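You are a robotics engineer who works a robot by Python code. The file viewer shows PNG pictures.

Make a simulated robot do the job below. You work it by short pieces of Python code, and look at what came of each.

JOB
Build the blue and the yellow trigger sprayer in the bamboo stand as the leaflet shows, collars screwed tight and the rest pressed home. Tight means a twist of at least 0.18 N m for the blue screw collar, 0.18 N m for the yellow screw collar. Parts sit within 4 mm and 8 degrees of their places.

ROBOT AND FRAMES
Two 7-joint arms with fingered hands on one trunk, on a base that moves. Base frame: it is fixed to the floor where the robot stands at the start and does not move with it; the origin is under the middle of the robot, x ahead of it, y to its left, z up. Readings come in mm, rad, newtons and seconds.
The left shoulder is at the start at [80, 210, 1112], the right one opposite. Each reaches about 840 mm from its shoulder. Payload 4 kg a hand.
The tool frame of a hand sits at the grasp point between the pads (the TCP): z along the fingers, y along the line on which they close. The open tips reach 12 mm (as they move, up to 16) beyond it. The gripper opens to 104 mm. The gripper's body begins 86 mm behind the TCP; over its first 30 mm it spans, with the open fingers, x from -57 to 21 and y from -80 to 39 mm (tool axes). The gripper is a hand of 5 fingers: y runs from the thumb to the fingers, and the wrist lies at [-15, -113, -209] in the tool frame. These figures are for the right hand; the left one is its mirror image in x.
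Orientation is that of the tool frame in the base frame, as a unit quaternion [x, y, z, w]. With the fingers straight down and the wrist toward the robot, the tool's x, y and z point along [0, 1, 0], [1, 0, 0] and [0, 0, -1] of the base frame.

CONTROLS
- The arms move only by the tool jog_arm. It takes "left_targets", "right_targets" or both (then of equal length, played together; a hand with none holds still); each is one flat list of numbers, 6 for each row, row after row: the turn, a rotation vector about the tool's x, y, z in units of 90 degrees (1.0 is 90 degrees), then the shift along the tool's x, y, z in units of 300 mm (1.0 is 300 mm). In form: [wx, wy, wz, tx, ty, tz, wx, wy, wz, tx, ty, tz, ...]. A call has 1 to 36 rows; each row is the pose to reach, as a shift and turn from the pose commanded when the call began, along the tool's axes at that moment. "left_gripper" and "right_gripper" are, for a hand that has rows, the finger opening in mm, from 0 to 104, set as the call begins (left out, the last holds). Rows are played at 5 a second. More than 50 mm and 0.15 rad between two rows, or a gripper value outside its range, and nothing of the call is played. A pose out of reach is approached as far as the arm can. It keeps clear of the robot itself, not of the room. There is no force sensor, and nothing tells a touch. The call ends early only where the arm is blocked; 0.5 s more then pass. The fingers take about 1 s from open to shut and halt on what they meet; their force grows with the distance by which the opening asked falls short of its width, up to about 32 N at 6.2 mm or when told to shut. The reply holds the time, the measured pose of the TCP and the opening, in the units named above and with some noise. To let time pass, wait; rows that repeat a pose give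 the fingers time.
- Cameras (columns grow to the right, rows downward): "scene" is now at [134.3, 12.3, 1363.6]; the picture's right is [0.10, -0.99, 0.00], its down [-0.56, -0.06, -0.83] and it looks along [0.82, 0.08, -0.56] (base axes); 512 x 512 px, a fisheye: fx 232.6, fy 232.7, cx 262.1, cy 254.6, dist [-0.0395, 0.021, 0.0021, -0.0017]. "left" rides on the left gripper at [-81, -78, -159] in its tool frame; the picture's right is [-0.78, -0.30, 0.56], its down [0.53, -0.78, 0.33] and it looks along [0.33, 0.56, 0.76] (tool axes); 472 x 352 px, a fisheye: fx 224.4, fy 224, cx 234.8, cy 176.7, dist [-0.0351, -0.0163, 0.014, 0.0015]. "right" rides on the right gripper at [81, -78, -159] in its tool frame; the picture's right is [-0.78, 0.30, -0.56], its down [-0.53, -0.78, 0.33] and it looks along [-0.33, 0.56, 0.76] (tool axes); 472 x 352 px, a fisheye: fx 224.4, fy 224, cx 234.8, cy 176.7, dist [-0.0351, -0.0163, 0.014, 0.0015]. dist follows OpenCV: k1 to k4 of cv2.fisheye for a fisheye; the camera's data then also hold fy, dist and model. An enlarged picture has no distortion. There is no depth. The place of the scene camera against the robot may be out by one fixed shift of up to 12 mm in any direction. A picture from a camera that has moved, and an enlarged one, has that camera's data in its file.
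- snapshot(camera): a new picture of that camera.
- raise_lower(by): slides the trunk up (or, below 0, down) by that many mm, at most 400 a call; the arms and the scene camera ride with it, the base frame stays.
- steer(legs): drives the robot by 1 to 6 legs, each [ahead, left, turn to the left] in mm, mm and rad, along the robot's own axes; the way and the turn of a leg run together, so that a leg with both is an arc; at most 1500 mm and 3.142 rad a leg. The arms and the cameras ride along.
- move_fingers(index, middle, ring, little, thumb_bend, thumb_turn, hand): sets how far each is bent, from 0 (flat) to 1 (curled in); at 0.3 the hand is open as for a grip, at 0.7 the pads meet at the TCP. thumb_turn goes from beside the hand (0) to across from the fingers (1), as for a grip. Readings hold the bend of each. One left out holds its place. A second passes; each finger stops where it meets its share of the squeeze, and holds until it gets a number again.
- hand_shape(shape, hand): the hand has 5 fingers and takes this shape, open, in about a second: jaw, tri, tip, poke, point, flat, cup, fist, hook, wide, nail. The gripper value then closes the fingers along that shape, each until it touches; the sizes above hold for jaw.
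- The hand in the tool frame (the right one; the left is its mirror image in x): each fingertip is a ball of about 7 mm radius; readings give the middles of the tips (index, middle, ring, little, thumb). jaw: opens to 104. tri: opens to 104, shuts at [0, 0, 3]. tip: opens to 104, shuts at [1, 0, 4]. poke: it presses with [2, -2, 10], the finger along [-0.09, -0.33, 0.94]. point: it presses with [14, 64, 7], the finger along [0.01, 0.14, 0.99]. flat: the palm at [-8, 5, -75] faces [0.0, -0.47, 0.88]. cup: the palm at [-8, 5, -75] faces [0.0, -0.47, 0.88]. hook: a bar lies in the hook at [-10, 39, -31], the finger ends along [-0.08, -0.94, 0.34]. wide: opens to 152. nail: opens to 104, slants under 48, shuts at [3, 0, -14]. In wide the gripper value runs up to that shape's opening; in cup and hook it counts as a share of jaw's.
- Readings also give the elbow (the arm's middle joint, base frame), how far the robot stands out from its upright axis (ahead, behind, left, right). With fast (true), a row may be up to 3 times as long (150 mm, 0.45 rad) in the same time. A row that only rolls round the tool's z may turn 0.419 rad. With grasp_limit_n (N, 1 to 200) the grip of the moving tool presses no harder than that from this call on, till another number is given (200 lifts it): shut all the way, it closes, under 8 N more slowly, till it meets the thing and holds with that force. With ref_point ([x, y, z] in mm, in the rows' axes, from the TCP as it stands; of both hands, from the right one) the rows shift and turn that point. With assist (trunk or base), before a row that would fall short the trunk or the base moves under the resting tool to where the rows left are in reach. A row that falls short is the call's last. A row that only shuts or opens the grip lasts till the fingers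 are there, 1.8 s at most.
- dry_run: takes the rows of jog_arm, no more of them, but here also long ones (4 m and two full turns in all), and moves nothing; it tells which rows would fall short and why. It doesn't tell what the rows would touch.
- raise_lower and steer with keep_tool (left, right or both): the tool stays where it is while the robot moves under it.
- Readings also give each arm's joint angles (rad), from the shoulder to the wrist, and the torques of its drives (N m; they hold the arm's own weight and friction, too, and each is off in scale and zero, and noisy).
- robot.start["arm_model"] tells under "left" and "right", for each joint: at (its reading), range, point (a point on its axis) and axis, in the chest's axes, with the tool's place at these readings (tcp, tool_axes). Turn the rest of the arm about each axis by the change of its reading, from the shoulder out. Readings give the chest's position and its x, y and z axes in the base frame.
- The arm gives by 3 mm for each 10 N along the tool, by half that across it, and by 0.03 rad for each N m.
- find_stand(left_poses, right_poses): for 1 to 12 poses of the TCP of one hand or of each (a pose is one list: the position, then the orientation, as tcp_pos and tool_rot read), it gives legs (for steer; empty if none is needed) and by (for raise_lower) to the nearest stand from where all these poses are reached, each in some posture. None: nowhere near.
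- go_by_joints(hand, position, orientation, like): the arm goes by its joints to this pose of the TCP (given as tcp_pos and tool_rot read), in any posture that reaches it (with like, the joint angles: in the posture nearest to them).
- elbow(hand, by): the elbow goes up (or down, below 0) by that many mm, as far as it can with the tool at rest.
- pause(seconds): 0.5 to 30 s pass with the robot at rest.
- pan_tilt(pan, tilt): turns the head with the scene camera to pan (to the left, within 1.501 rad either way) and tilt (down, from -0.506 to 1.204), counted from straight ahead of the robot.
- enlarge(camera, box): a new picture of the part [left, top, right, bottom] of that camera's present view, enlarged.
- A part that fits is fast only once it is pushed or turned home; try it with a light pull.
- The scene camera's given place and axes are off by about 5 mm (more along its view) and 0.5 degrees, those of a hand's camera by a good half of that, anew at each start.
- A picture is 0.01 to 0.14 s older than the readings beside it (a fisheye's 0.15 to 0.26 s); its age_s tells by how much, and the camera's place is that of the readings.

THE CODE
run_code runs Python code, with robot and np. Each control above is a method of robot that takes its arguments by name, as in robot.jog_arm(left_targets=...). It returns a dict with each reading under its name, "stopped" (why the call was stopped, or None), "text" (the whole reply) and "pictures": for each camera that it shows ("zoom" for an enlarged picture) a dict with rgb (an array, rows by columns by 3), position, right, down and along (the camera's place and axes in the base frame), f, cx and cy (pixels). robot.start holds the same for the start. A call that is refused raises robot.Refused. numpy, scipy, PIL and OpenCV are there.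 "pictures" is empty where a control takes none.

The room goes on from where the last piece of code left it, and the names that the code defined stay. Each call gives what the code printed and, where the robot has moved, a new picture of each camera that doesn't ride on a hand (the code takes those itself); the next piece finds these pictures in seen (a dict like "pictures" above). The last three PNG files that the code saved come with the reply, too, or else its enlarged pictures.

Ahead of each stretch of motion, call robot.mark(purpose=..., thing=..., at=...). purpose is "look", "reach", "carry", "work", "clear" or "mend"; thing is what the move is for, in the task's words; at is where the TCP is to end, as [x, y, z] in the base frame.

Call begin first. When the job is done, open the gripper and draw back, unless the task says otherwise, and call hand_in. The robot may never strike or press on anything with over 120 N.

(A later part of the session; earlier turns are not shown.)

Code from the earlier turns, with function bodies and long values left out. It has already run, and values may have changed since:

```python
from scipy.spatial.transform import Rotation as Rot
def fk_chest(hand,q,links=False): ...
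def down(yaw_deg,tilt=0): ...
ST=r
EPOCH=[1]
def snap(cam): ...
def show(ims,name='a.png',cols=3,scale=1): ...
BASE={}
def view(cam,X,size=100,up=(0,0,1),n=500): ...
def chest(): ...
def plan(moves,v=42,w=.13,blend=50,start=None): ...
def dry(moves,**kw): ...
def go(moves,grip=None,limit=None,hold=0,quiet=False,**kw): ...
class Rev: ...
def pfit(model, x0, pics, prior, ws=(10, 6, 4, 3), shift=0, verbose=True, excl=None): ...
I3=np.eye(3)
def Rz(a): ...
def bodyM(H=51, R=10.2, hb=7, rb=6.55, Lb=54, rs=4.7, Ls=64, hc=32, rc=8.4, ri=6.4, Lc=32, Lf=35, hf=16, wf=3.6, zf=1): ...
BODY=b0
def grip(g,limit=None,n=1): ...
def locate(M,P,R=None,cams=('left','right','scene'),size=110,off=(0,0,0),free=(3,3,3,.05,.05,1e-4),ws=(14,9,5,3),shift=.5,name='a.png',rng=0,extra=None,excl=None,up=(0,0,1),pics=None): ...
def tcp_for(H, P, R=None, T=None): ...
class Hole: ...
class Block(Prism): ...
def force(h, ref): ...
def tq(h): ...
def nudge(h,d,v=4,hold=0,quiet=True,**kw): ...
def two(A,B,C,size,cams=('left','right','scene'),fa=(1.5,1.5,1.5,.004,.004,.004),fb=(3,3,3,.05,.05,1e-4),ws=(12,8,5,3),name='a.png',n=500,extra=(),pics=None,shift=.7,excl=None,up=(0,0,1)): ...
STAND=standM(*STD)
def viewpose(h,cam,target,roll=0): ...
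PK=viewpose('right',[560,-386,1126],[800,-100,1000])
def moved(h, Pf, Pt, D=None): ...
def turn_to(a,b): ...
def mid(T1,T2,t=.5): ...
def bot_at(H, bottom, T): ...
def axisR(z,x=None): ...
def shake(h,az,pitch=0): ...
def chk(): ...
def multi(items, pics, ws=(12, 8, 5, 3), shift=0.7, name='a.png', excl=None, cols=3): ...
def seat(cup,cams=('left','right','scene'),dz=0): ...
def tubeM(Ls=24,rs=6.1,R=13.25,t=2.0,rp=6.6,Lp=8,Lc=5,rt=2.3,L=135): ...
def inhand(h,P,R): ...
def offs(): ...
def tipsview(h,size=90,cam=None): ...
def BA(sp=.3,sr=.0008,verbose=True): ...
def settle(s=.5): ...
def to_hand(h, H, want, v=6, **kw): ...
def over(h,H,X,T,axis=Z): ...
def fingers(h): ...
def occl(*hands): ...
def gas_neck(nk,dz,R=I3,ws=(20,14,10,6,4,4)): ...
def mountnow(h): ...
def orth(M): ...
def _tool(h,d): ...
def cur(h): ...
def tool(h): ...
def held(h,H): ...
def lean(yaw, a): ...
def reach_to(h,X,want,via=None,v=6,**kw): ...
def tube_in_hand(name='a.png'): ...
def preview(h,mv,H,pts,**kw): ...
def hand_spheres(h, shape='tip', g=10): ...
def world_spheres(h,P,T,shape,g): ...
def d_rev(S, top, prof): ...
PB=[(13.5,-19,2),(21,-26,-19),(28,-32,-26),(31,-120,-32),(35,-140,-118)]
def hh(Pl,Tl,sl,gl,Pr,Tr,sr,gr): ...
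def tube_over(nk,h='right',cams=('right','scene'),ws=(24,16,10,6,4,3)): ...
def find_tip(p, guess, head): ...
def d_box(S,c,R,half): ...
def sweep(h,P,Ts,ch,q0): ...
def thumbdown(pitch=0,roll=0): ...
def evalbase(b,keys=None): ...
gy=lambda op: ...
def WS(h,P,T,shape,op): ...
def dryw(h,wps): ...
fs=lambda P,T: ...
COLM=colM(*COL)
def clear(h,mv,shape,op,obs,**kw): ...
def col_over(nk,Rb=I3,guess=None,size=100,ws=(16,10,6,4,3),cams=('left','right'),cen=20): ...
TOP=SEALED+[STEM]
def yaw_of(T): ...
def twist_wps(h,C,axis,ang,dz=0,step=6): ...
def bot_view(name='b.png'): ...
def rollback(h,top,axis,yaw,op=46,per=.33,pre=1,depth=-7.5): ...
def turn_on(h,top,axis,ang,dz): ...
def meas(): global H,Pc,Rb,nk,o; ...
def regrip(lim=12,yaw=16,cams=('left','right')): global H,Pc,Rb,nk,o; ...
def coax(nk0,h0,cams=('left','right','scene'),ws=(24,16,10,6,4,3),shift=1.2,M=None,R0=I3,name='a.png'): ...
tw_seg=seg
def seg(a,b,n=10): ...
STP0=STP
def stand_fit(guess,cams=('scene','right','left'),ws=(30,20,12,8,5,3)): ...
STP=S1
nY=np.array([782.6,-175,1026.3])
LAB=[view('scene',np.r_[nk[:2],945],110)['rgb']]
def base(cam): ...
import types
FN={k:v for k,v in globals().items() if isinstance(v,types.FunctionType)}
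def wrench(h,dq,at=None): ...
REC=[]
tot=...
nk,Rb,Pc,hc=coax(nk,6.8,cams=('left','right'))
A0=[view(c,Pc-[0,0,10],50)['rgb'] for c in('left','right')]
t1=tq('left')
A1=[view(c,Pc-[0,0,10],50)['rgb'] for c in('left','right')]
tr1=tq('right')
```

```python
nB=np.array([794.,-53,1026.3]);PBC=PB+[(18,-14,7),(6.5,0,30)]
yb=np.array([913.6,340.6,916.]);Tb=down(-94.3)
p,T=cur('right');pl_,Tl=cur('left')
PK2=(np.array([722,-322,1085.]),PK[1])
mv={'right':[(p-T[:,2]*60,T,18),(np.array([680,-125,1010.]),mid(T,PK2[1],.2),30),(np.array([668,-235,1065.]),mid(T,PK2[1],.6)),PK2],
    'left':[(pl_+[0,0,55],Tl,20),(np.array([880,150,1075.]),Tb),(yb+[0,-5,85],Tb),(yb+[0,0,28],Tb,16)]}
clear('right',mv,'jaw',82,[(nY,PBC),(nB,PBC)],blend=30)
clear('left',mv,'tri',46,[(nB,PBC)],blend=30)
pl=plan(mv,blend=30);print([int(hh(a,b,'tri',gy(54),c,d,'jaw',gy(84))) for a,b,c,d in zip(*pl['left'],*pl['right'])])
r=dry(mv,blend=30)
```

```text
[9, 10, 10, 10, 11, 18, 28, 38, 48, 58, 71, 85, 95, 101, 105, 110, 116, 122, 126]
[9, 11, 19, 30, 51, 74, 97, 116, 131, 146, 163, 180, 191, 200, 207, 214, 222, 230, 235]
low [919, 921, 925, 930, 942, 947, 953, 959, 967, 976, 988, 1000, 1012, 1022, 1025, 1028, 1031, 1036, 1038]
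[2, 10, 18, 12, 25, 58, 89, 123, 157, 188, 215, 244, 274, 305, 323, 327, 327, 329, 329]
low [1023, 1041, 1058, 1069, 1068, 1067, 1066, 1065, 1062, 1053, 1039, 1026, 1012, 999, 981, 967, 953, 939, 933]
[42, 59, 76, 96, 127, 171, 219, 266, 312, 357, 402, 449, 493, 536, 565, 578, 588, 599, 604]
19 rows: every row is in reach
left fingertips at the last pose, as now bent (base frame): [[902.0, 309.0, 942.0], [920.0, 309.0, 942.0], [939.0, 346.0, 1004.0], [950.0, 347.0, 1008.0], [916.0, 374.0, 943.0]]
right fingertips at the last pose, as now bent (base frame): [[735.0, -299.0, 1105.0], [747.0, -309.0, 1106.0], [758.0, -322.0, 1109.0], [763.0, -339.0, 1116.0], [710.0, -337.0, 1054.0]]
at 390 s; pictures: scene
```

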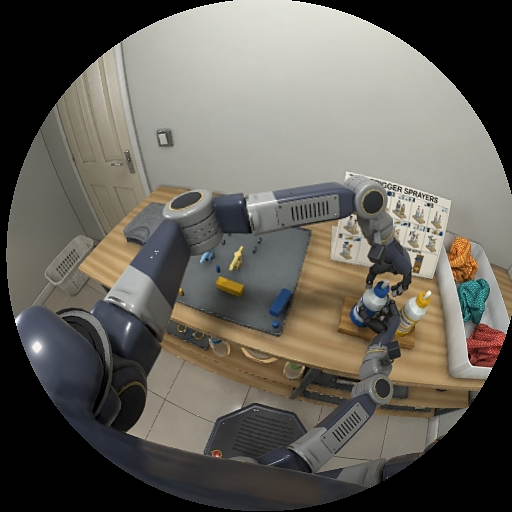

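```python
grip({'right':82},limit=200)
p,T=cur('right');mv['right'][0]=(p-T[:,2]*60,T,18)
mv['left'][0]=(pl_+[0,0,68],Tl,22);mv['left'][1]=(np.array([880,150,1085.]),Tb)
robot.mark(purpose='reach',thing='yellow pump body',at=[float(x) for x in yb-[0,0,9]])
go(mv,blend=30);settle()
BM=bodyM(*BODY)
pics=[view(c,yb+[-12,0,-22],130) for c in('left','scene','right')]
Pb,Rbd=locate(BM,yb,Rz(-.075),free=(2,2,2,.04,.04,.04),ws=(20,14,9,5,3),excl=occl('left','right'),pics=pics)
show([p['rgb'] for p in pics],'b.png',3)
```

```text
right t 390.7 open 83.5 tips [[6.0, 47.5, 4.8], [-10.8, 48.1, 3.9], [-28.5, 49.7, -0.1], [-41.9, 46.7, -14.1], [0.0, -49.2, 3.0]] at [798.5, -48.5, 963.2]
right t 395.6 rows 19 at [ 722.32 -321.37 1081.68] err [ 0.32  0.63 -3.32] rot [ 4.93  2.3  -1.73] open 83.2
left t 395.6 rows 19 at [913.29 340.13 946.3 ] err [-0.31 -0.47  2.3 ] rot [-4.07 -2.05  0.47] open 51.1
loc [912.36 341.66 915.78] sd [0.32 0.35 0.32] zaxis [-1.88  0.29 99.98] xaxis [99.69 -7.58  1.9 ] inl [236, 223, 231] sh [ 0.05 -0.61 -0.62 -0.02 -0.03  0.46]
at 396 s; pictures: scene, a.png, b.png
```

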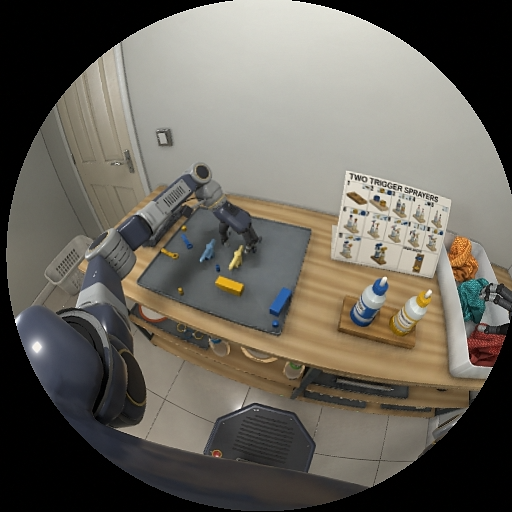

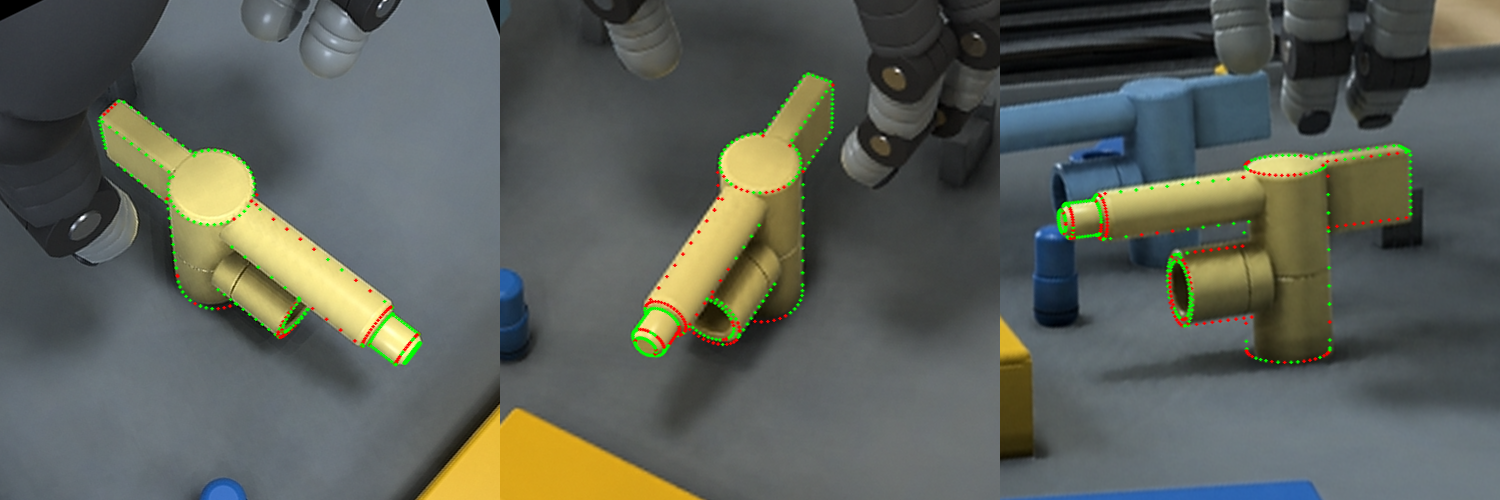

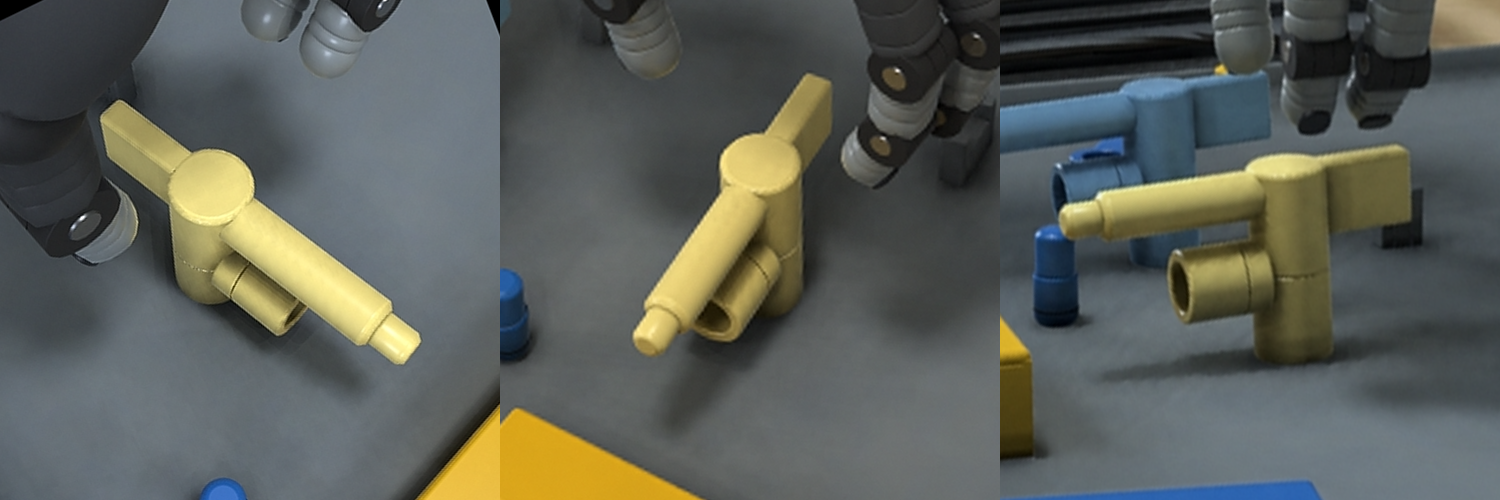

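```python
B0=np.array([50.5,10.1,8.0,6.5,52.5,4.5,61.5,30.5,8.6,6.5,30,33.8,17,3.9,0.3])
pics=[view(c,Pb+[-12,0,-22],112,n=700) for c in('left','scene','right')]
m=lambda x:[(bodyM(*x[6:]),x[:3],Rz(-.075)@Rot.from_rotvec(x[3:6]).as_matrix())]
x=pfit(m,np.r_[Pb,0,-.03,0,B0],pics,np.r_[1.5,1.5,1.5,.03,.03,.03,[.7]*15],(10,7,5,3,3),.6,True,occl('left','right'))
show(pfit.ims,'a.png',3);BODY2=x[6:];print(dict(zip('H R hb rb Lb rs Ls hc rc ri Lc Lf hf wf zf'.split(),BODY2.round(2))))
Pb,Rbd=m(x)[0][1:];print(Pb,Rbd[:,2]*100,Rbd[:,0]*100)
```

```text
fit [912.37 341.64 916.17  -0.    -0.05  -0.    50.68  10.66   6.87   6.51  51.87   4.54  61.44  28.72   9.81   6.44  30.64  33.61  18.52   3.93   0.31] inl [236, 239, 255] of [317, 333, 380] ('shift', array([ 0.16, -0.67, -0.57, -0.12, -0.02,  0.5 ]))
{'H': np.float64(50.68), 'R': np.float64(10.66), 'hb': np.float64(6.87), 'rb': np.float64(6.51), 'Lb': np.float64(51.87), 'rs': np.float64(4.54), 'Ls': np.float64(61.44), 'hc': np.float64(28.72), 'rc': np.float64(9.81), 'ri': np.float64(6.44), 'Lc': np.float64(30.64), 'Lf': np.float64(33.61), 'hf': np.float64(18.52), 'wf': np.float64(3.93), 'zf': np.float64(0.31)}
[912.37 341.64 916.17] [-4.65  0.38 99.89] [99.6  -7.58  4.66]
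at 396 s; pictures: none, as the robot has not moved
```

```python
STP=locate(STAND,STP[0],STP[1],size=300,off=(0,-62,0),free=(6,6,.3,1e-4,1e-4,.08),ws=(20,12,8,5,3),excl=occl('left','right'),cams=('scene','right'),name='b.png')
YW=np.arctan2(STP[1][1,0],STP[1][0,0]);print('stand yaw',YW,'holes',STP[0],STP[0]+STP[1]@[0,-124.1,0],'moved',STP[0]-STP0[0])
cm=COLM[0];CAP=TOP+[Rev(cm.pr,o=(0,0,6.72),skip=cm.skip,nosil=cm.nosil)]
ims=[]
nY,RY=locate(CAP,nY,I3,size=120,off=(0,0,-15),free=(3,3,1,.02,.02,1e-4),ws=(20,12,8,5,3),excl=occl('left','right'),cams=('scene','right'),name=None);ims+=pfit.ims
nB,RB=locate(CAP,nB,I3,size=120,off=(0,0,-15),free=(3,3,1,.02,.02,1e-4),ws=(20,12,8,5,3),excl=occl('left','right'),cams=('scene','right'),name=None);ims+=pfit.ims
show(ims,'c.png',4)
```

```text
loc [796.4  -49.86 887.18] sd [0.42 0.39 0.26] zaxis [ -0.  -0. 100.] xaxis [ 99.28 -12.     0.  ] inl [191, 162] sh [ 0.21 -0.37 -0.32 -0.23]
stand yaw -0.12031393059616385 holes [796.4  -49.86 887.18] [ 781.51 -173.06  887.18] moved [-7.76 -8.66  0.11]
loc [ 781.14 -174.37 1026.01] sd [0.39 0.39 0.38] zaxis [ -0.16  -0.28 100.  ] xaxis [100.    -0.     0.16] inl [260, 275] sh [-0.07 -0.11 -0.12  0.17]
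loc [ 795.7   -49.72 1025.82] sd [0.42 0.41 0.38] zaxis [ -0.02   0.51 100.  ] xaxis [100.     0.     0.02] inl [264, 261] sh [-0.45 -0.08  0.01  0.31]
at 396 s; pictures: b.png, c.png
```

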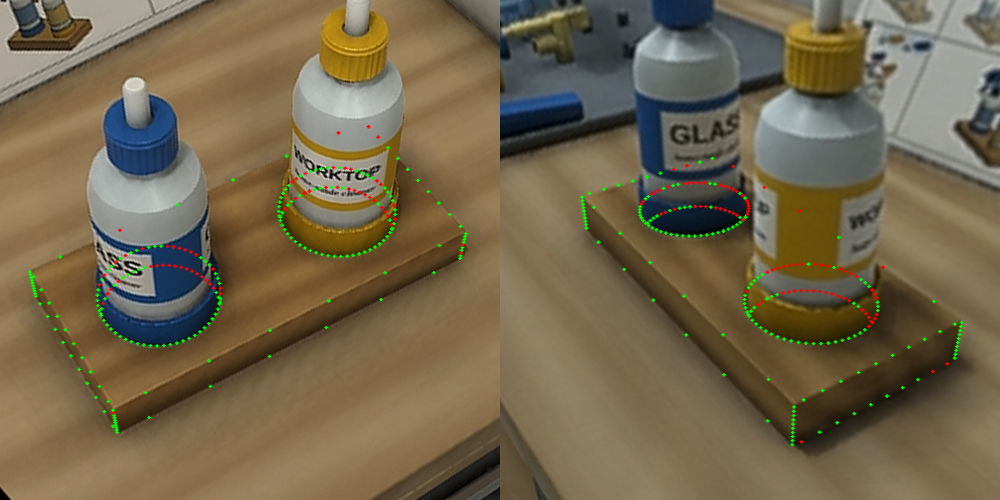

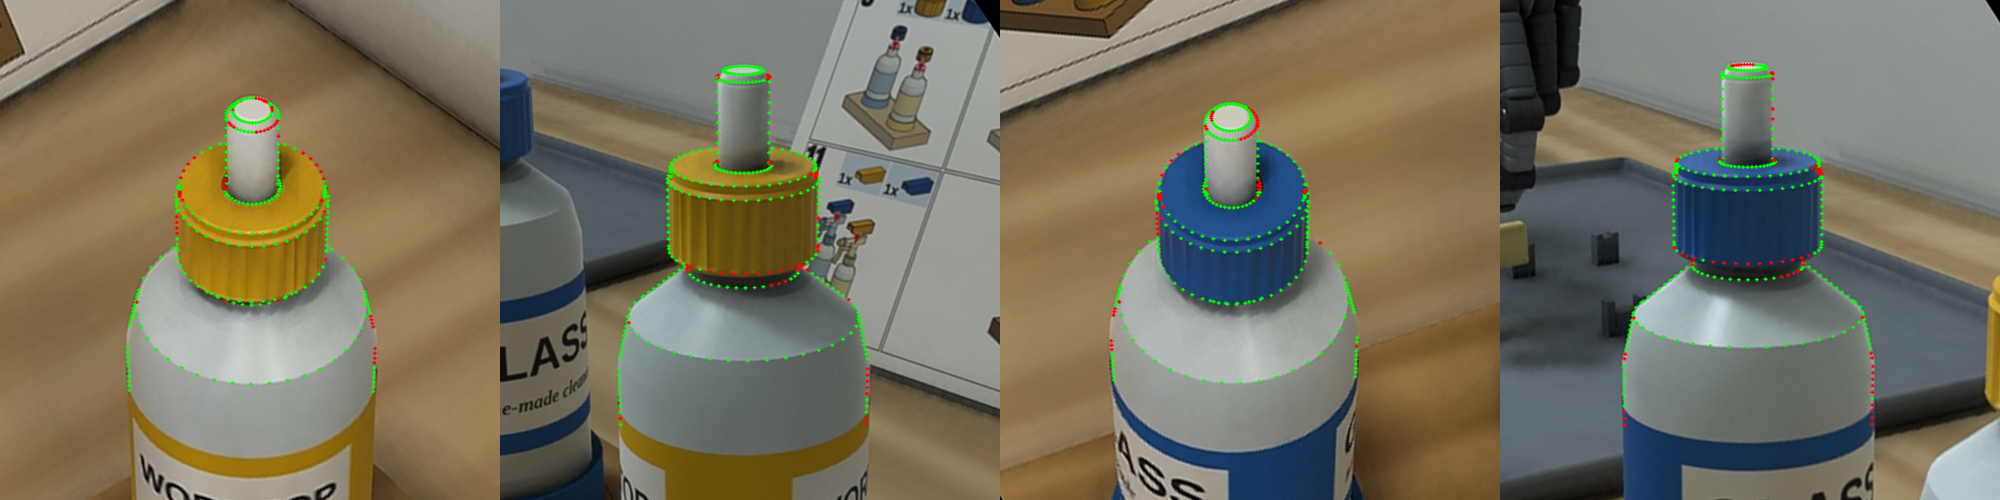

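View /tmp/a.png

```text
The path /tmp/a.png does not exist. Please provide a valid path.
```

```python
x=pfit(m,x,pics,np.r_[1.5,1.5,1.5,.03,.03,.03,[.7]*15],(5,3,3),.6,True,occl('left','right'))
show([im[120:600] for im in pfit.ims],'a.png',2)
```

```text
fit [912.31 341.64 916.23  -0.    -0.05  -0.    50.64  10.63   6.73   6.5   51.83   4.55  61.41  28.6    9.83   6.46  30.7   33.64  18.98   3.86   0.34] inl [237, 235, 266] of [317, 334, 380] ('shift', array([ 0.13, -0.65, -0.57, -0.1 , -0.  ,  0.57]))
at 396 s; pictures: a.png
```

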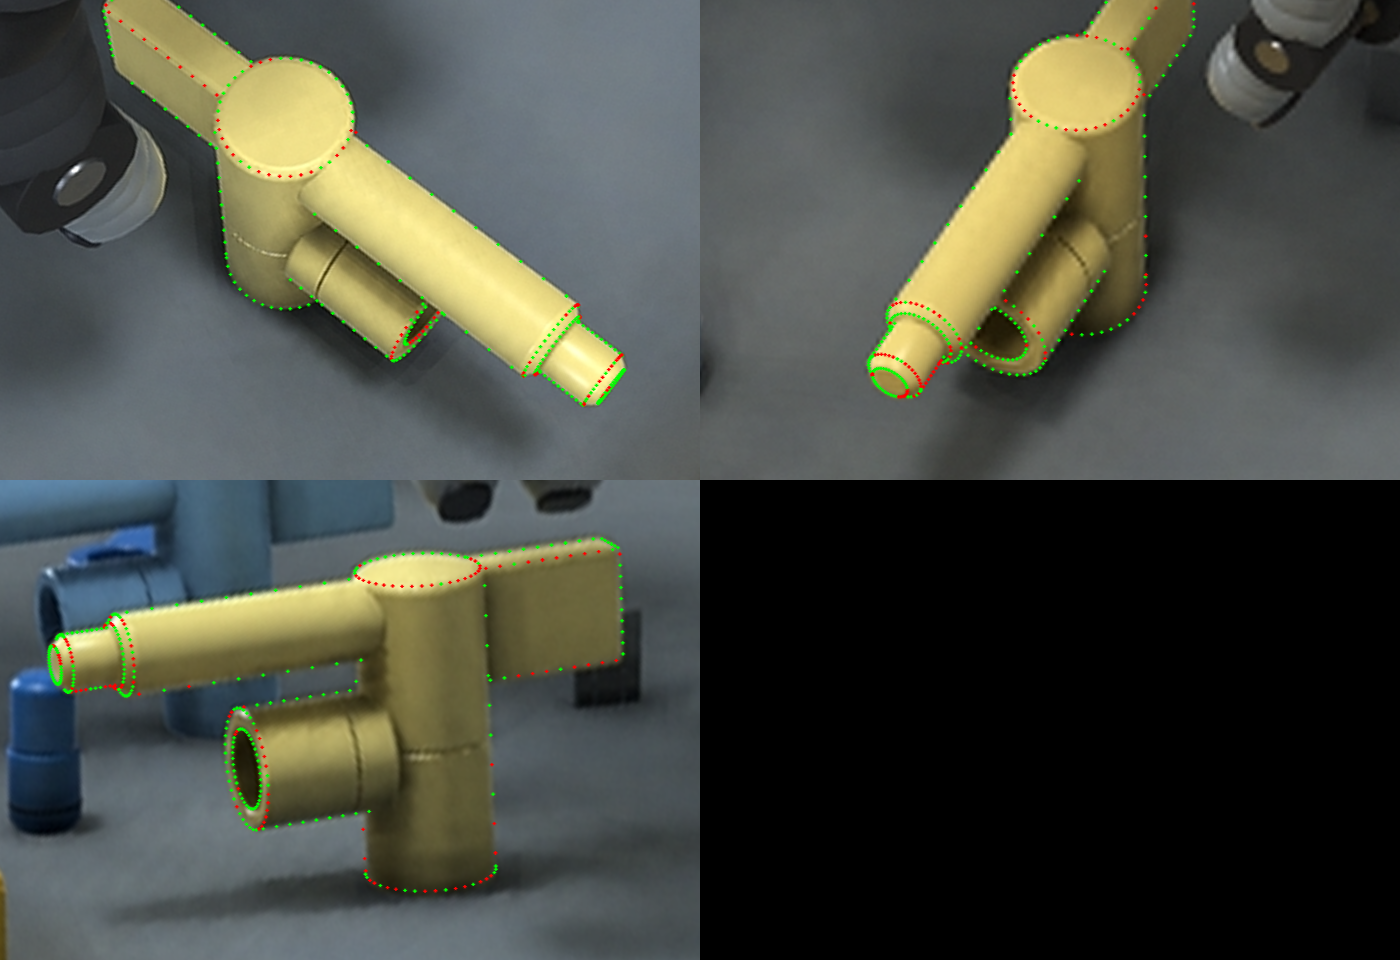

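```python
BODY2=x[6:];BM=bodyM(*BODY2);Pb,Rbd=m(x)[0][1:]
RG=np.array([[1,0,0],[0,-1,0],[0,0,-1.]])   # body frame -> tool frame for the post pinch
Tg=Rbd@RG;pt_,Tt_=tool('left');p,T=cur('left')
Pg=Pb-Tg@np.array([0,1.2,-10])+(p-pt_)
go({'left':[(Pg+Rbd[:,2]*22,Tg,10),(Pg,Tg,7)]},blend=6,grip={'left':40});settle()
P,R=locate(BM,Pb,Rbd,size=120,off=(-12,0,-22),free=(1.5,1.5,1,.01,.01,.01),ws=(12,8,5,3),excl=occl('left','right'));H=inhand('left',P,R)
```

```text
left t 397.7 rows 6 at [912.38 344.9  904.32] err [-0.51  2.11 -1.92] rot [7.09 5.27 1.29] open 38.6
loc [912.66 342.45 915.31] sd [0.31 0.35 0.29] zaxis [-4.84  0.65 99.88] xaxis [99.59 -7.59  4.88] inl [244, 257, 255] sh [ 0.04  0.28  0.1   0.08 -0.03 -0.16]
 in hand [  0.82   2.33 -10.85] z [  -0.5    -0.86 -100.  ] x [100.     0.13  -0.5 ]
at 398 s; pictures: scene, a.png
```

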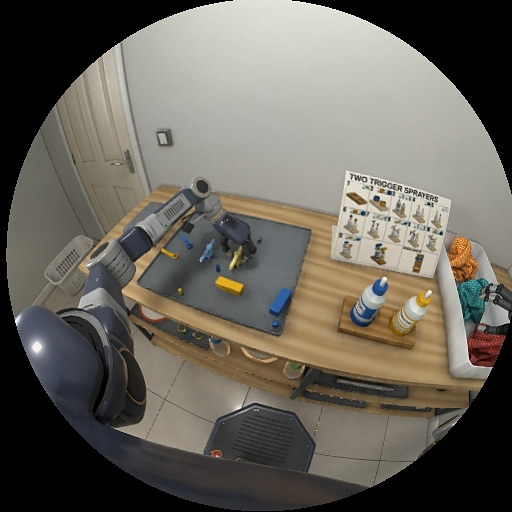

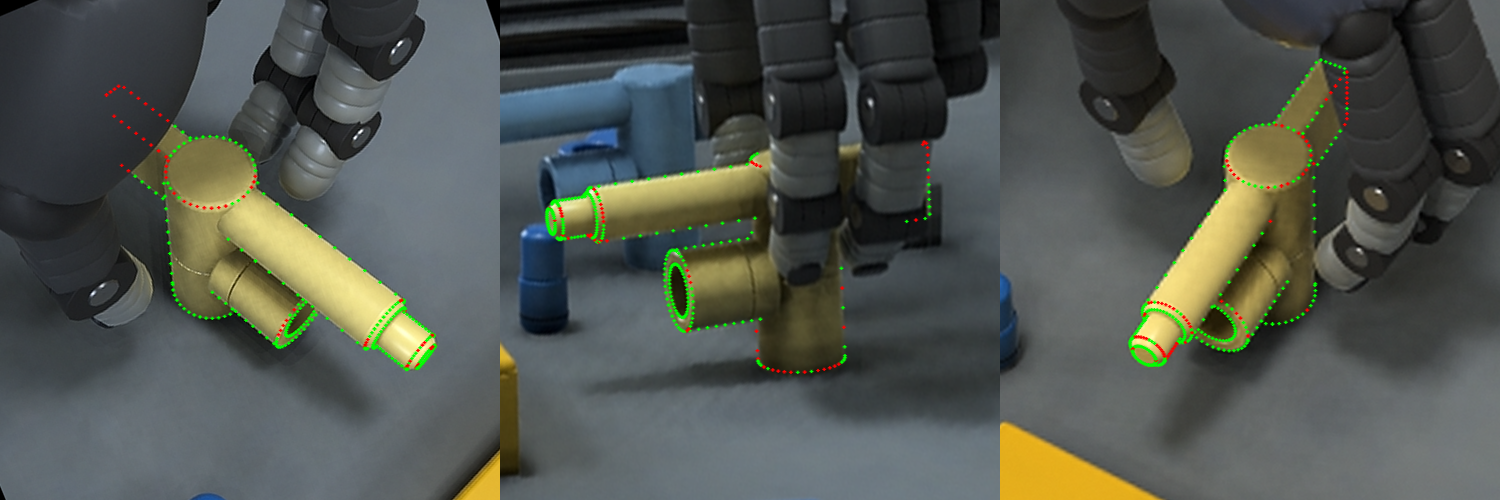

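```python
grip({'left':0},limit=12)
p,T=cur('left')
robot.mark(purpose='carry',thing='yellow pump body',at=[float(x) for x in nY+[0,0,47]])
go({'left':[(p+Rbd[:,2]*25,T,10),(p+[-8,-10,70],T,20)]},blend=10);settle()
P,R=held('left',H)
P,R=locate(BM,P,R,size=120,off=(-12,0,-22),free=(2,2,2,.05,.05,.05),ws=(20,12,8,5,3),excl=occl('left','right'));HL=inhand('left',P,R)
```

```text
left t 399.9 open 10.5 tips [[-9.0, 12.0, 5.2], [8.6, 14.1, 4.9], [23.6, -7.1, -59.9], [35.2, -7.2, -66.4], [0.5, -15.7, 2.9]] at [913.3, 344.0, 904.8]
left t 401.6 rows 6 at [902.93 334.03 975.89] err [-1.32 -0.75  1.91] rot [ 1.34 -1.51 -0.71] open 11.9
loc [905.4  333.85 986.97] sd [0.32 0.36 0.31] zaxis [ 1.66  4.86 99.87] xaxis [ 99.17 -12.81  -1.03] inl [224, 237, 245] sh [ 0.15 -0.16  0.28  0.5  -0.36 -0.28]
 in hand [  2.86  -0.16 -10.82] z [  5.81  -5.6  -99.67] x [99.71  5.28  5.51]
at 402 s; pictures: scene, a.png
```

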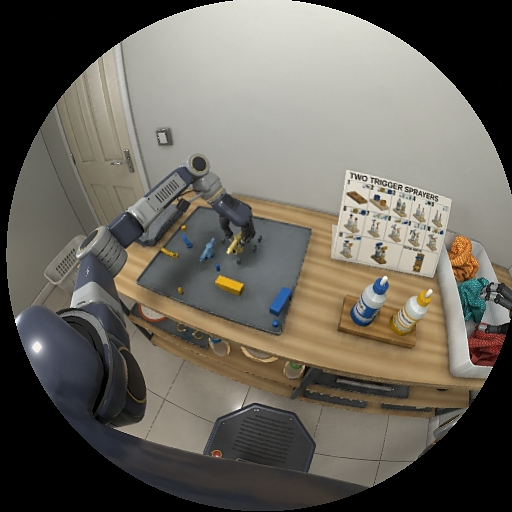

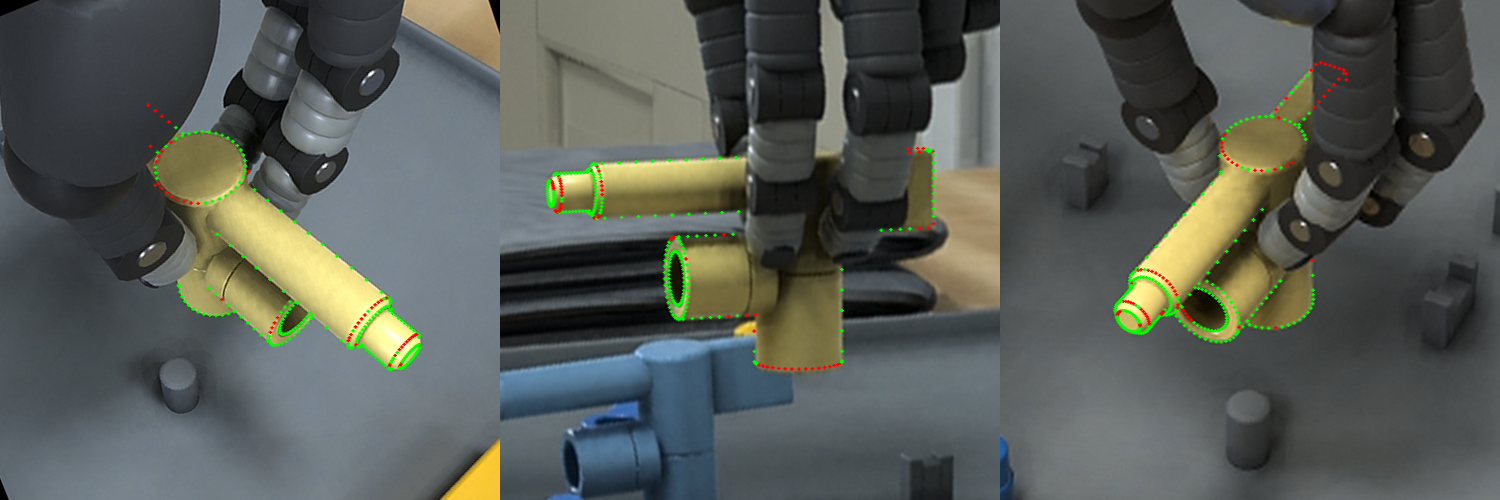

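```python
RS=Rz(YW);p,T=cur('left');pt_,_=tool('left')
Pn,Tn=tcp_for(HL,nY+[0,0,29.3+50.6+7],R=RS);Pn=Pn+(p-pt_)
mv={'left':[(np.array([870,120,1125.]),mid(T,Tn,.6)),(np.array([812,-100,1135.]),Tn),(Pn+[0,3,22],Tn,28),(Pn,Tn,10)]}
preview('left',mv,HL,[(0,0,-50.6),(-61,0,-7)],blend=30)
r=dry(mv,blend=30)
def body_over(nk,Rb=I3,guess=None,cams=('left','right','scene'),size=130,ws=(20,14,9,5,3),cen=35,h='left'):
    P,R=guess or held(h,HL)
    pics=[view(c,nk+[-10,0,cen],size) for c in cams]
    o=multi([(CAP,nk,Rb,(1.5,1.5,1,.015,.015,1e-4)),(BM,P,R,(2,2,2,.03,.03,.03))],pics,ws=ws,shift=.8,excl=occl('left','right'))
    H=inhand(h,*o[1]);b=o[1][0]-o[1][1][:,2]*BODY2[0]
    print('post bottom rel',o[0][1].T@(b-o[0][0]),'axis rel',o[0][1].T@o[1][1][:,2]*100,'yaw err deg %.1f'%np.degrees(np.arctan2(o[1][1][1,0],o[1][1][0,0])-YW));return o,H
if 'every row' in r['text']:
    go(mv,blend=30);settle();o,H=body_over(nY)
```

```text
[[902, 315, 948], [892, 249, 994], [882, 183, 1040], [870, 115, 1082], [850, 37, 1089], [830, -41, 1093], [808, -112, 1093], [786, -161, 1086], [781, -174, 1067]]
[[842, 325, 992], [832, 258, 1038], [822, 192, 1084], [810, 124, 1126], [790, 45, 1133], [769, -33, 1136], [748, -105, 1137], [725, -154, 1129], [721, -166, 1111]]
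18 rows: every row is in reach
left fingertips at the last pose, as now bent (base frame): [[771.0, -183.0, 1097.0], [789.0, -187.0, 1097.0], [801.0, -173.0, 1170.0], [813.0, -173.0, 1176.0], [782.0, -158.0, 1100.0]]
left t 406.6 rows 18 at [ 780.08 -171.75 1101.63] err [ 1.13  2.02 -0.33] rot [-4.85 -5.92 -2.58] open 11.2
0 [ 781.84 -174.32 1025.8 ] z [ -0.34  -0.24 100.  ] x [100.    -0.     0.34] rel [0. 0. 0.] sd [0.41 0.36 0.34]
1 [ 782.02 -173.39 1114.07] z [-2.91 -1.65 99.94] x [ 99.12 -12.98   2.67] rel [ 0.19  0.93 88.27] sd [0.39 0.41 0.32]
inl [401, 459, 496] sh [-0.58  0.88  0.93 -1.08  0.55  0.01]
 in hand [  2.91   0.85 -12.38] z [  3.63  -3.32 -99.88] x [99.77  5.87  3.43]
post bottom rel [ 1.79  1.86 37.65] axis rel [-2.57 -1.41 99.96] yaw err deg -0.6
at 407 s; pictures: scene, a.png
```

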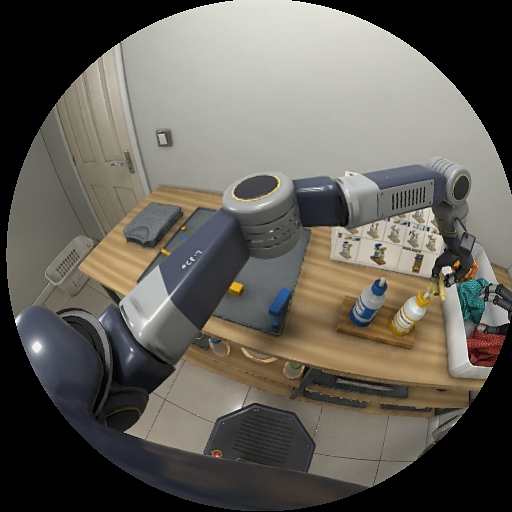

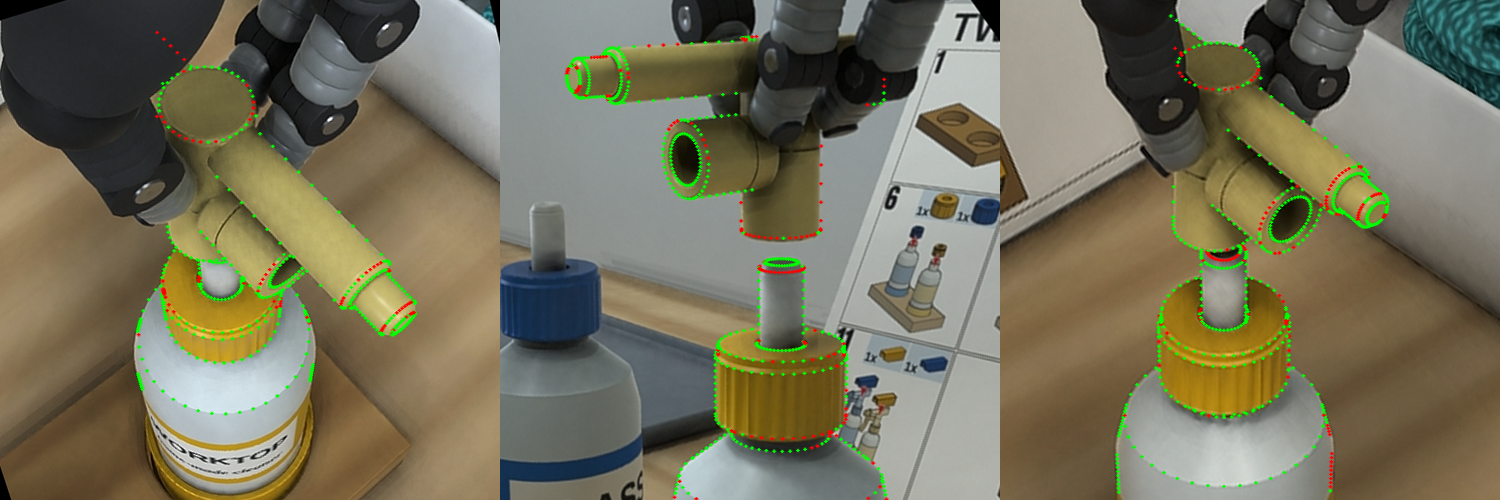

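```python
def place_body(o,hb,v=4,k=1.):
    nk,Rb=o[0];Pb,Rp=o[1];b=Pb-Rp[:,2]*BODY2[0]
    D=Rot.from_rotvec(Rot.from_matrix(RS@Rp.T).as_rotvec()*k).as_matrix()
    return moved('left',b,nk+[0,0,hb],D)
HL=H;nk=o[0][0]
Pn,Tn=place_body(o,31.5)
go({'left':[(Pn,Tn,3.5)]});settle();o,H=body_over(nk)
```

```text
left t 407.9 rows 2 at [ 780.81 -174.35 1095.51] err [ 1.35 -1.44  0.01] rot [2.56 4.05 8.66] open 11.3
0 [ 782.18 -175.13 1025.68] z [ -0.25  -0.03 100.  ] x [100.    -0.     0.25] rel [0. 0. 0.] sd [0.42 0.38 0.35]
1 [ 783.36 -174.48 1107.85] z [  0.72  -0.28 100.  ] x [ 99.34 -11.44  -0.74] rel [ 1.17  0.65 82.16] sd [0.39 0.43 0.33]
inl [382, 455, 461] sh [ 0.36 -0.24 -0.09 -1.29  0.23  0.45]
 in hand [  3.18  -0.58 -11.98] z [  4.    -3.32 -99.86] x [99.74  6.13  3.79]
post bottom rel [ 0.89  0.8  31.52] axis rel [  0.96  -0.26 100.  ] yaw err deg 0.3
at 408 s; pictures: scene, a.png
```

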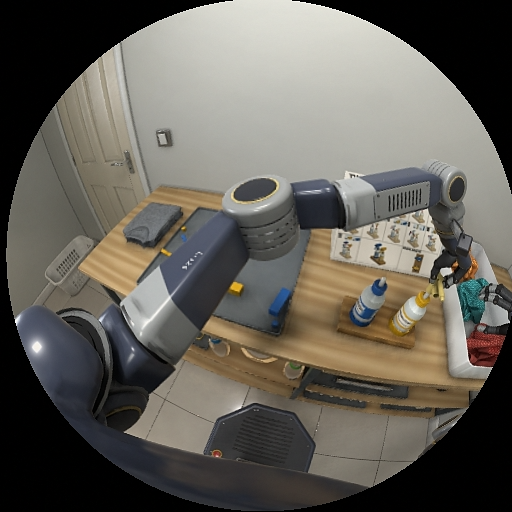

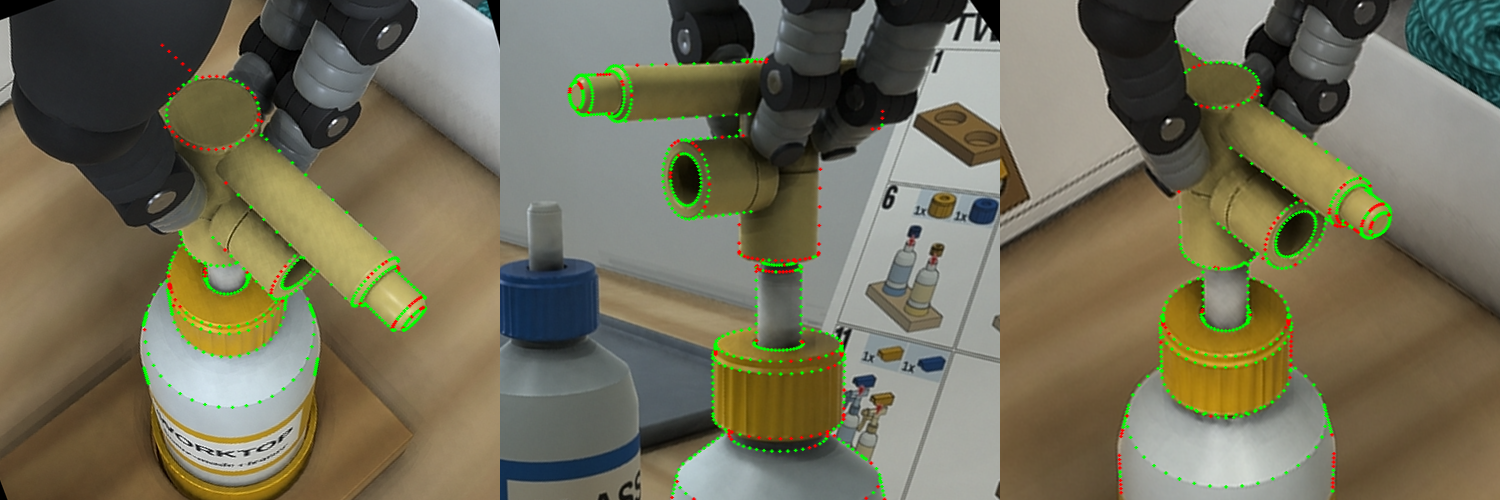

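```python
HL=H;nk=o[0][0];p,T=cur('left');t0=tq('left')
robot.mark(purpose='work',thing='yellow pump body',at=[float(x) for x in p+[-.9,-.8,-24]])
go({'left':[(p+[-.9,-.8,-2],T,2.5),(p+[-.9,-.8,-20],T,4)]},blend=2);settle();print(force('left',t0))
o,H=body_over(nk,cen=25)
```

```text
left t 410.1 rows 7 at [ 779.32 -174.08 1076.39] err [-0.35  1.2   0.63] rot [ 1.46 -0.57  0.78] open 11.6
[0.03 0.88 0.42]
0 [ 781.65 -174.81 1026.17] z [  0.21  -0.12 100.  ] x [100.     0.    -0.21] rel [0. 0. 0.] sd [0.42 0.39 0.36]
1 [ 781.72 -173.71 1088.45] z [ 1.32  2.76 99.95] x [ 99.41 -10.84  -1.02] rel [ 0.06  1.1  62.27] sd [0.39 0.43 0.34]
inl [313, 422, 372] sh [-0.17  0.28  0.38 -0.91  0.17  0.46]
 in hand [  2.95  -0.98 -11.97] z [  4.46  -6.54 -99.69] x [99.76  5.59  4.09]
post bottom rel [-0.63 -0.29 11.65] axis rel [ 1.11  2.88 99.95] yaw err deg 0.7
at 411 s; pictures: scene, a.png
```

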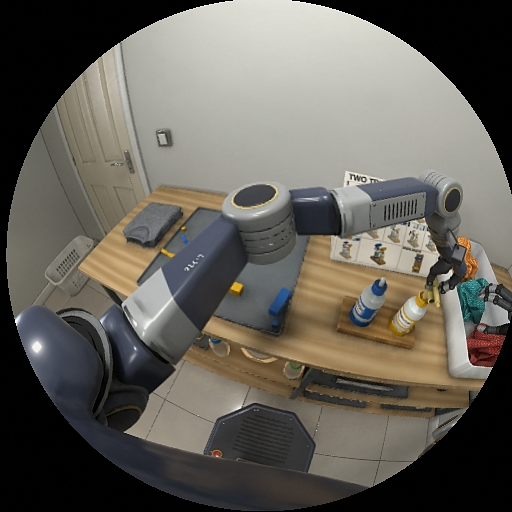

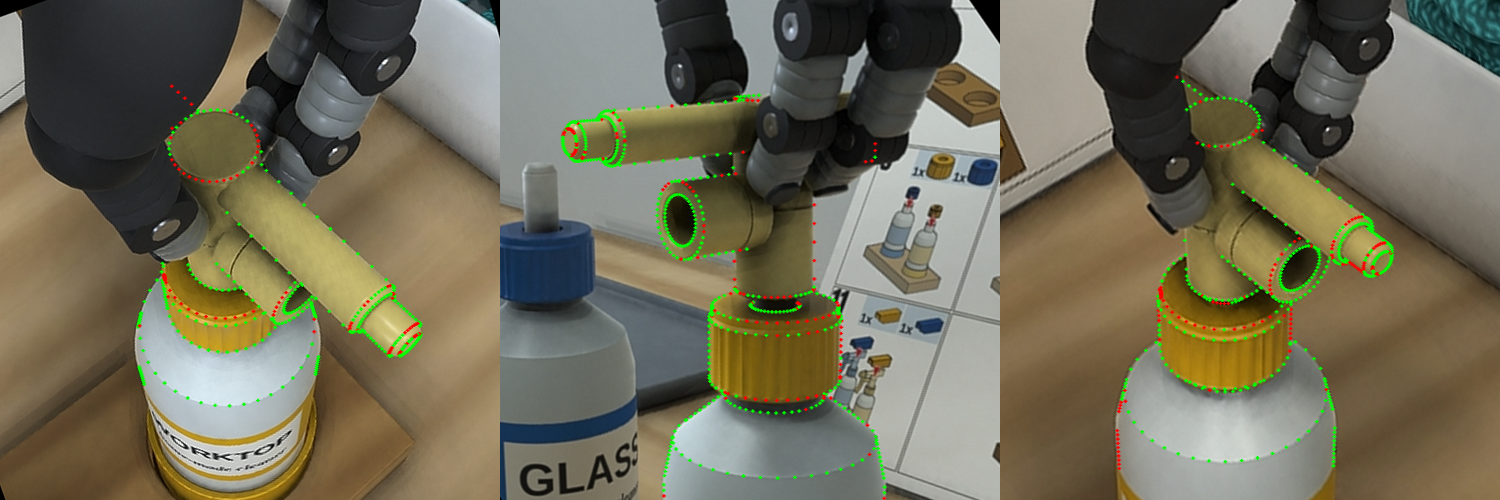

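```python
HL=H;t0=tq('left')
nudge('left',[0,-1,-8],v=3)
o,H=body_over(nk,cen=25,size=110)
nudge('left',[0,0,-6],v=3,hold=1);print(force('left',t0))
HL=H;o,H=body_over(nk,cen=25,size=110)
show([view('right',nk+[0,0,12],60)['rgb'],view('scene',nk+[0,0,12],60)['rgb']],'b.png',2)
```

```text
left moved [-0.37 -1.02 -4.28] dF [0.22 1.94 7.06] t 411.6
0 [ 781.59 -174.78 1025.93] z [ -0.28  -0.27 100.  ] x [100.    -0.     0.28] rel [0. 0. 0.] sd [0.41 0.38 0.34]
1 [ 780.92 -175.23 1084.6 ] z [ -0.16   0.43 100.  ] x [ 99.37 -11.24   0.21] rel [-0.67 -0.44 58.67] sd [0.39 0.42 0.31]
inl [305, 375, 328] sh [ 0.14  0.14  0.38 -0.76  0.36  0.45]
 in hand [  2.6   -0.42 -12.43] z [  3.35  -3.71 -99.87] x [99.78  5.93  3.13]
post bottom rel [-0.56 -0.64  8.04] axis rel [  0.12   0.69 100.  ] yaw err deg 0.4
left moved [-0.34 -0.44 -1.7 ] dF [0.3  1.63 8.27] t 412.9
[ 0.35  3.75 15.35]
0 [ 780.71 -175.23 1025.27] z [ -0.55  -0.83 100.  ] x [100.    -0.     0.55] rel [0. 0. 0.] sd [0.41 0.39 0.35]
1 [ 780.71 -175.35 1084.06] z [ -0.17  -0.15 100.  ] x [ 99.32 -11.63   0.16] rel [-0.01 -0.12 58.79] sd [0.39 0.44 0.33]
inl [316, 387, 324] sh [ 0.04 -0.49  0.95 -1.43  0.58  2.47]
 in hand [  2.76  -0.73 -13.57] z [  3.52  -2.77 -99.9 ] x [99.74  6.39  3.33]
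post bottom rel [0.13 0.02 8.15] axis rel [  0.38   0.68 100.  ] yaw err deg 0.2
at 413 s; pictures: scene, a.png, b.png
```

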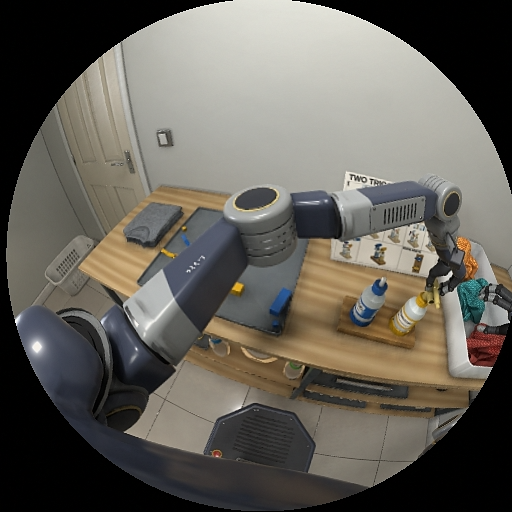

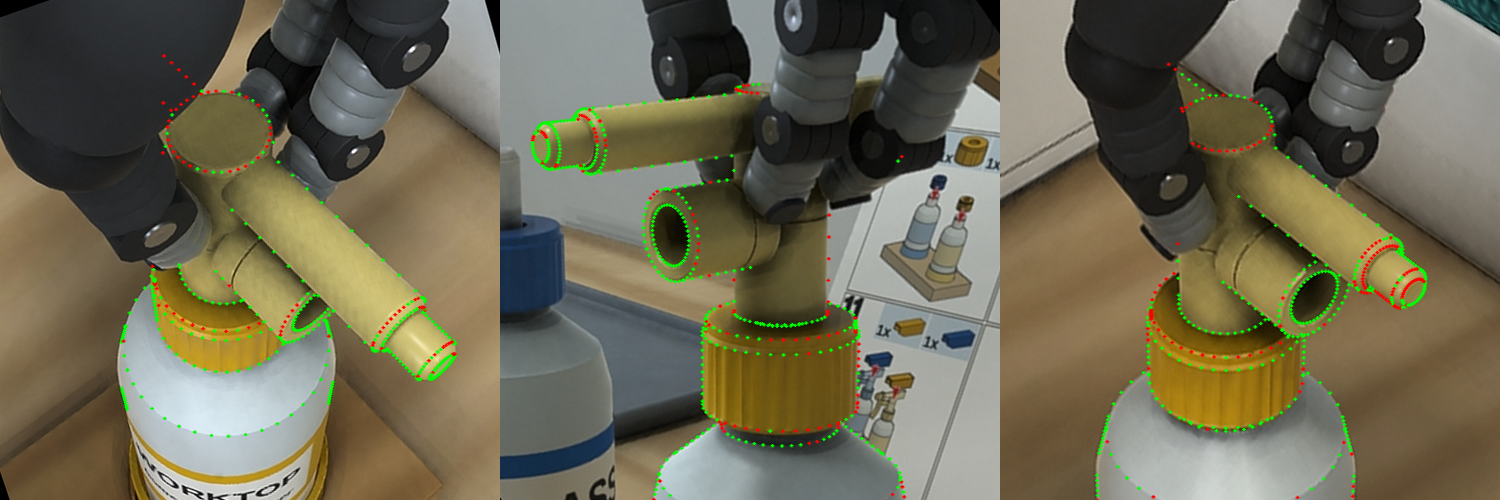

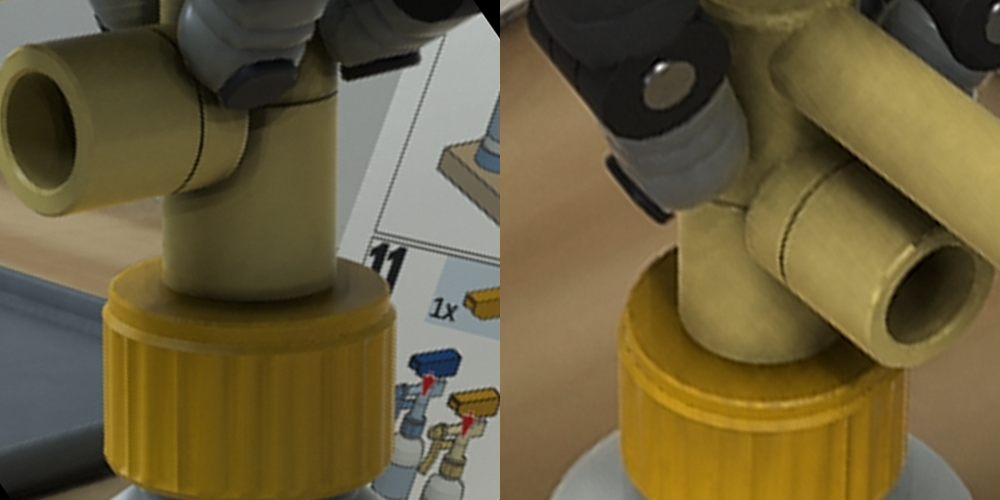

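```python
HL=H
nudge('left',[0,0.5,13.5],v=5);settle();print(force('left',t0))
o,H=body_over(nk+[0,0,3],cen=25,size=110)
```

```text
left moved [-0.02  0.53  5.33] dF [  0.18  -4.92 -16.91] t 413.9
[-0.09  0.45  0.04]
0 [ 781.19 -175.46 1029.28] z [  0.01  -0.46 100.  ] x [100.     0.    -0.01] rel [0. 0. 0.] sd [0.41 0.38 0.33]
1 [ 780.96 -175.32 1088.58] z [ -0.32   0.15 100.  ] x [ 99.19 -12.71   0.34] rel [-0.23  0.14 59.3 ] sd [0.39 0.42 0.31]
inl [318, 362, 336] sh [ 0.05  0.5   0.82 -0.98  0.12  0.55]
 in hand [  2.81  -0.24 -12.66] z [  3.15  -3.72 -99.88] x [99.7   7.25  2.88]
post bottom rel [-0.06  0.1   8.66] axis rel [ -0.34   0.62 100.  ] yaw err deg -0.4
at 414 s; pictures: scene, a.png
```

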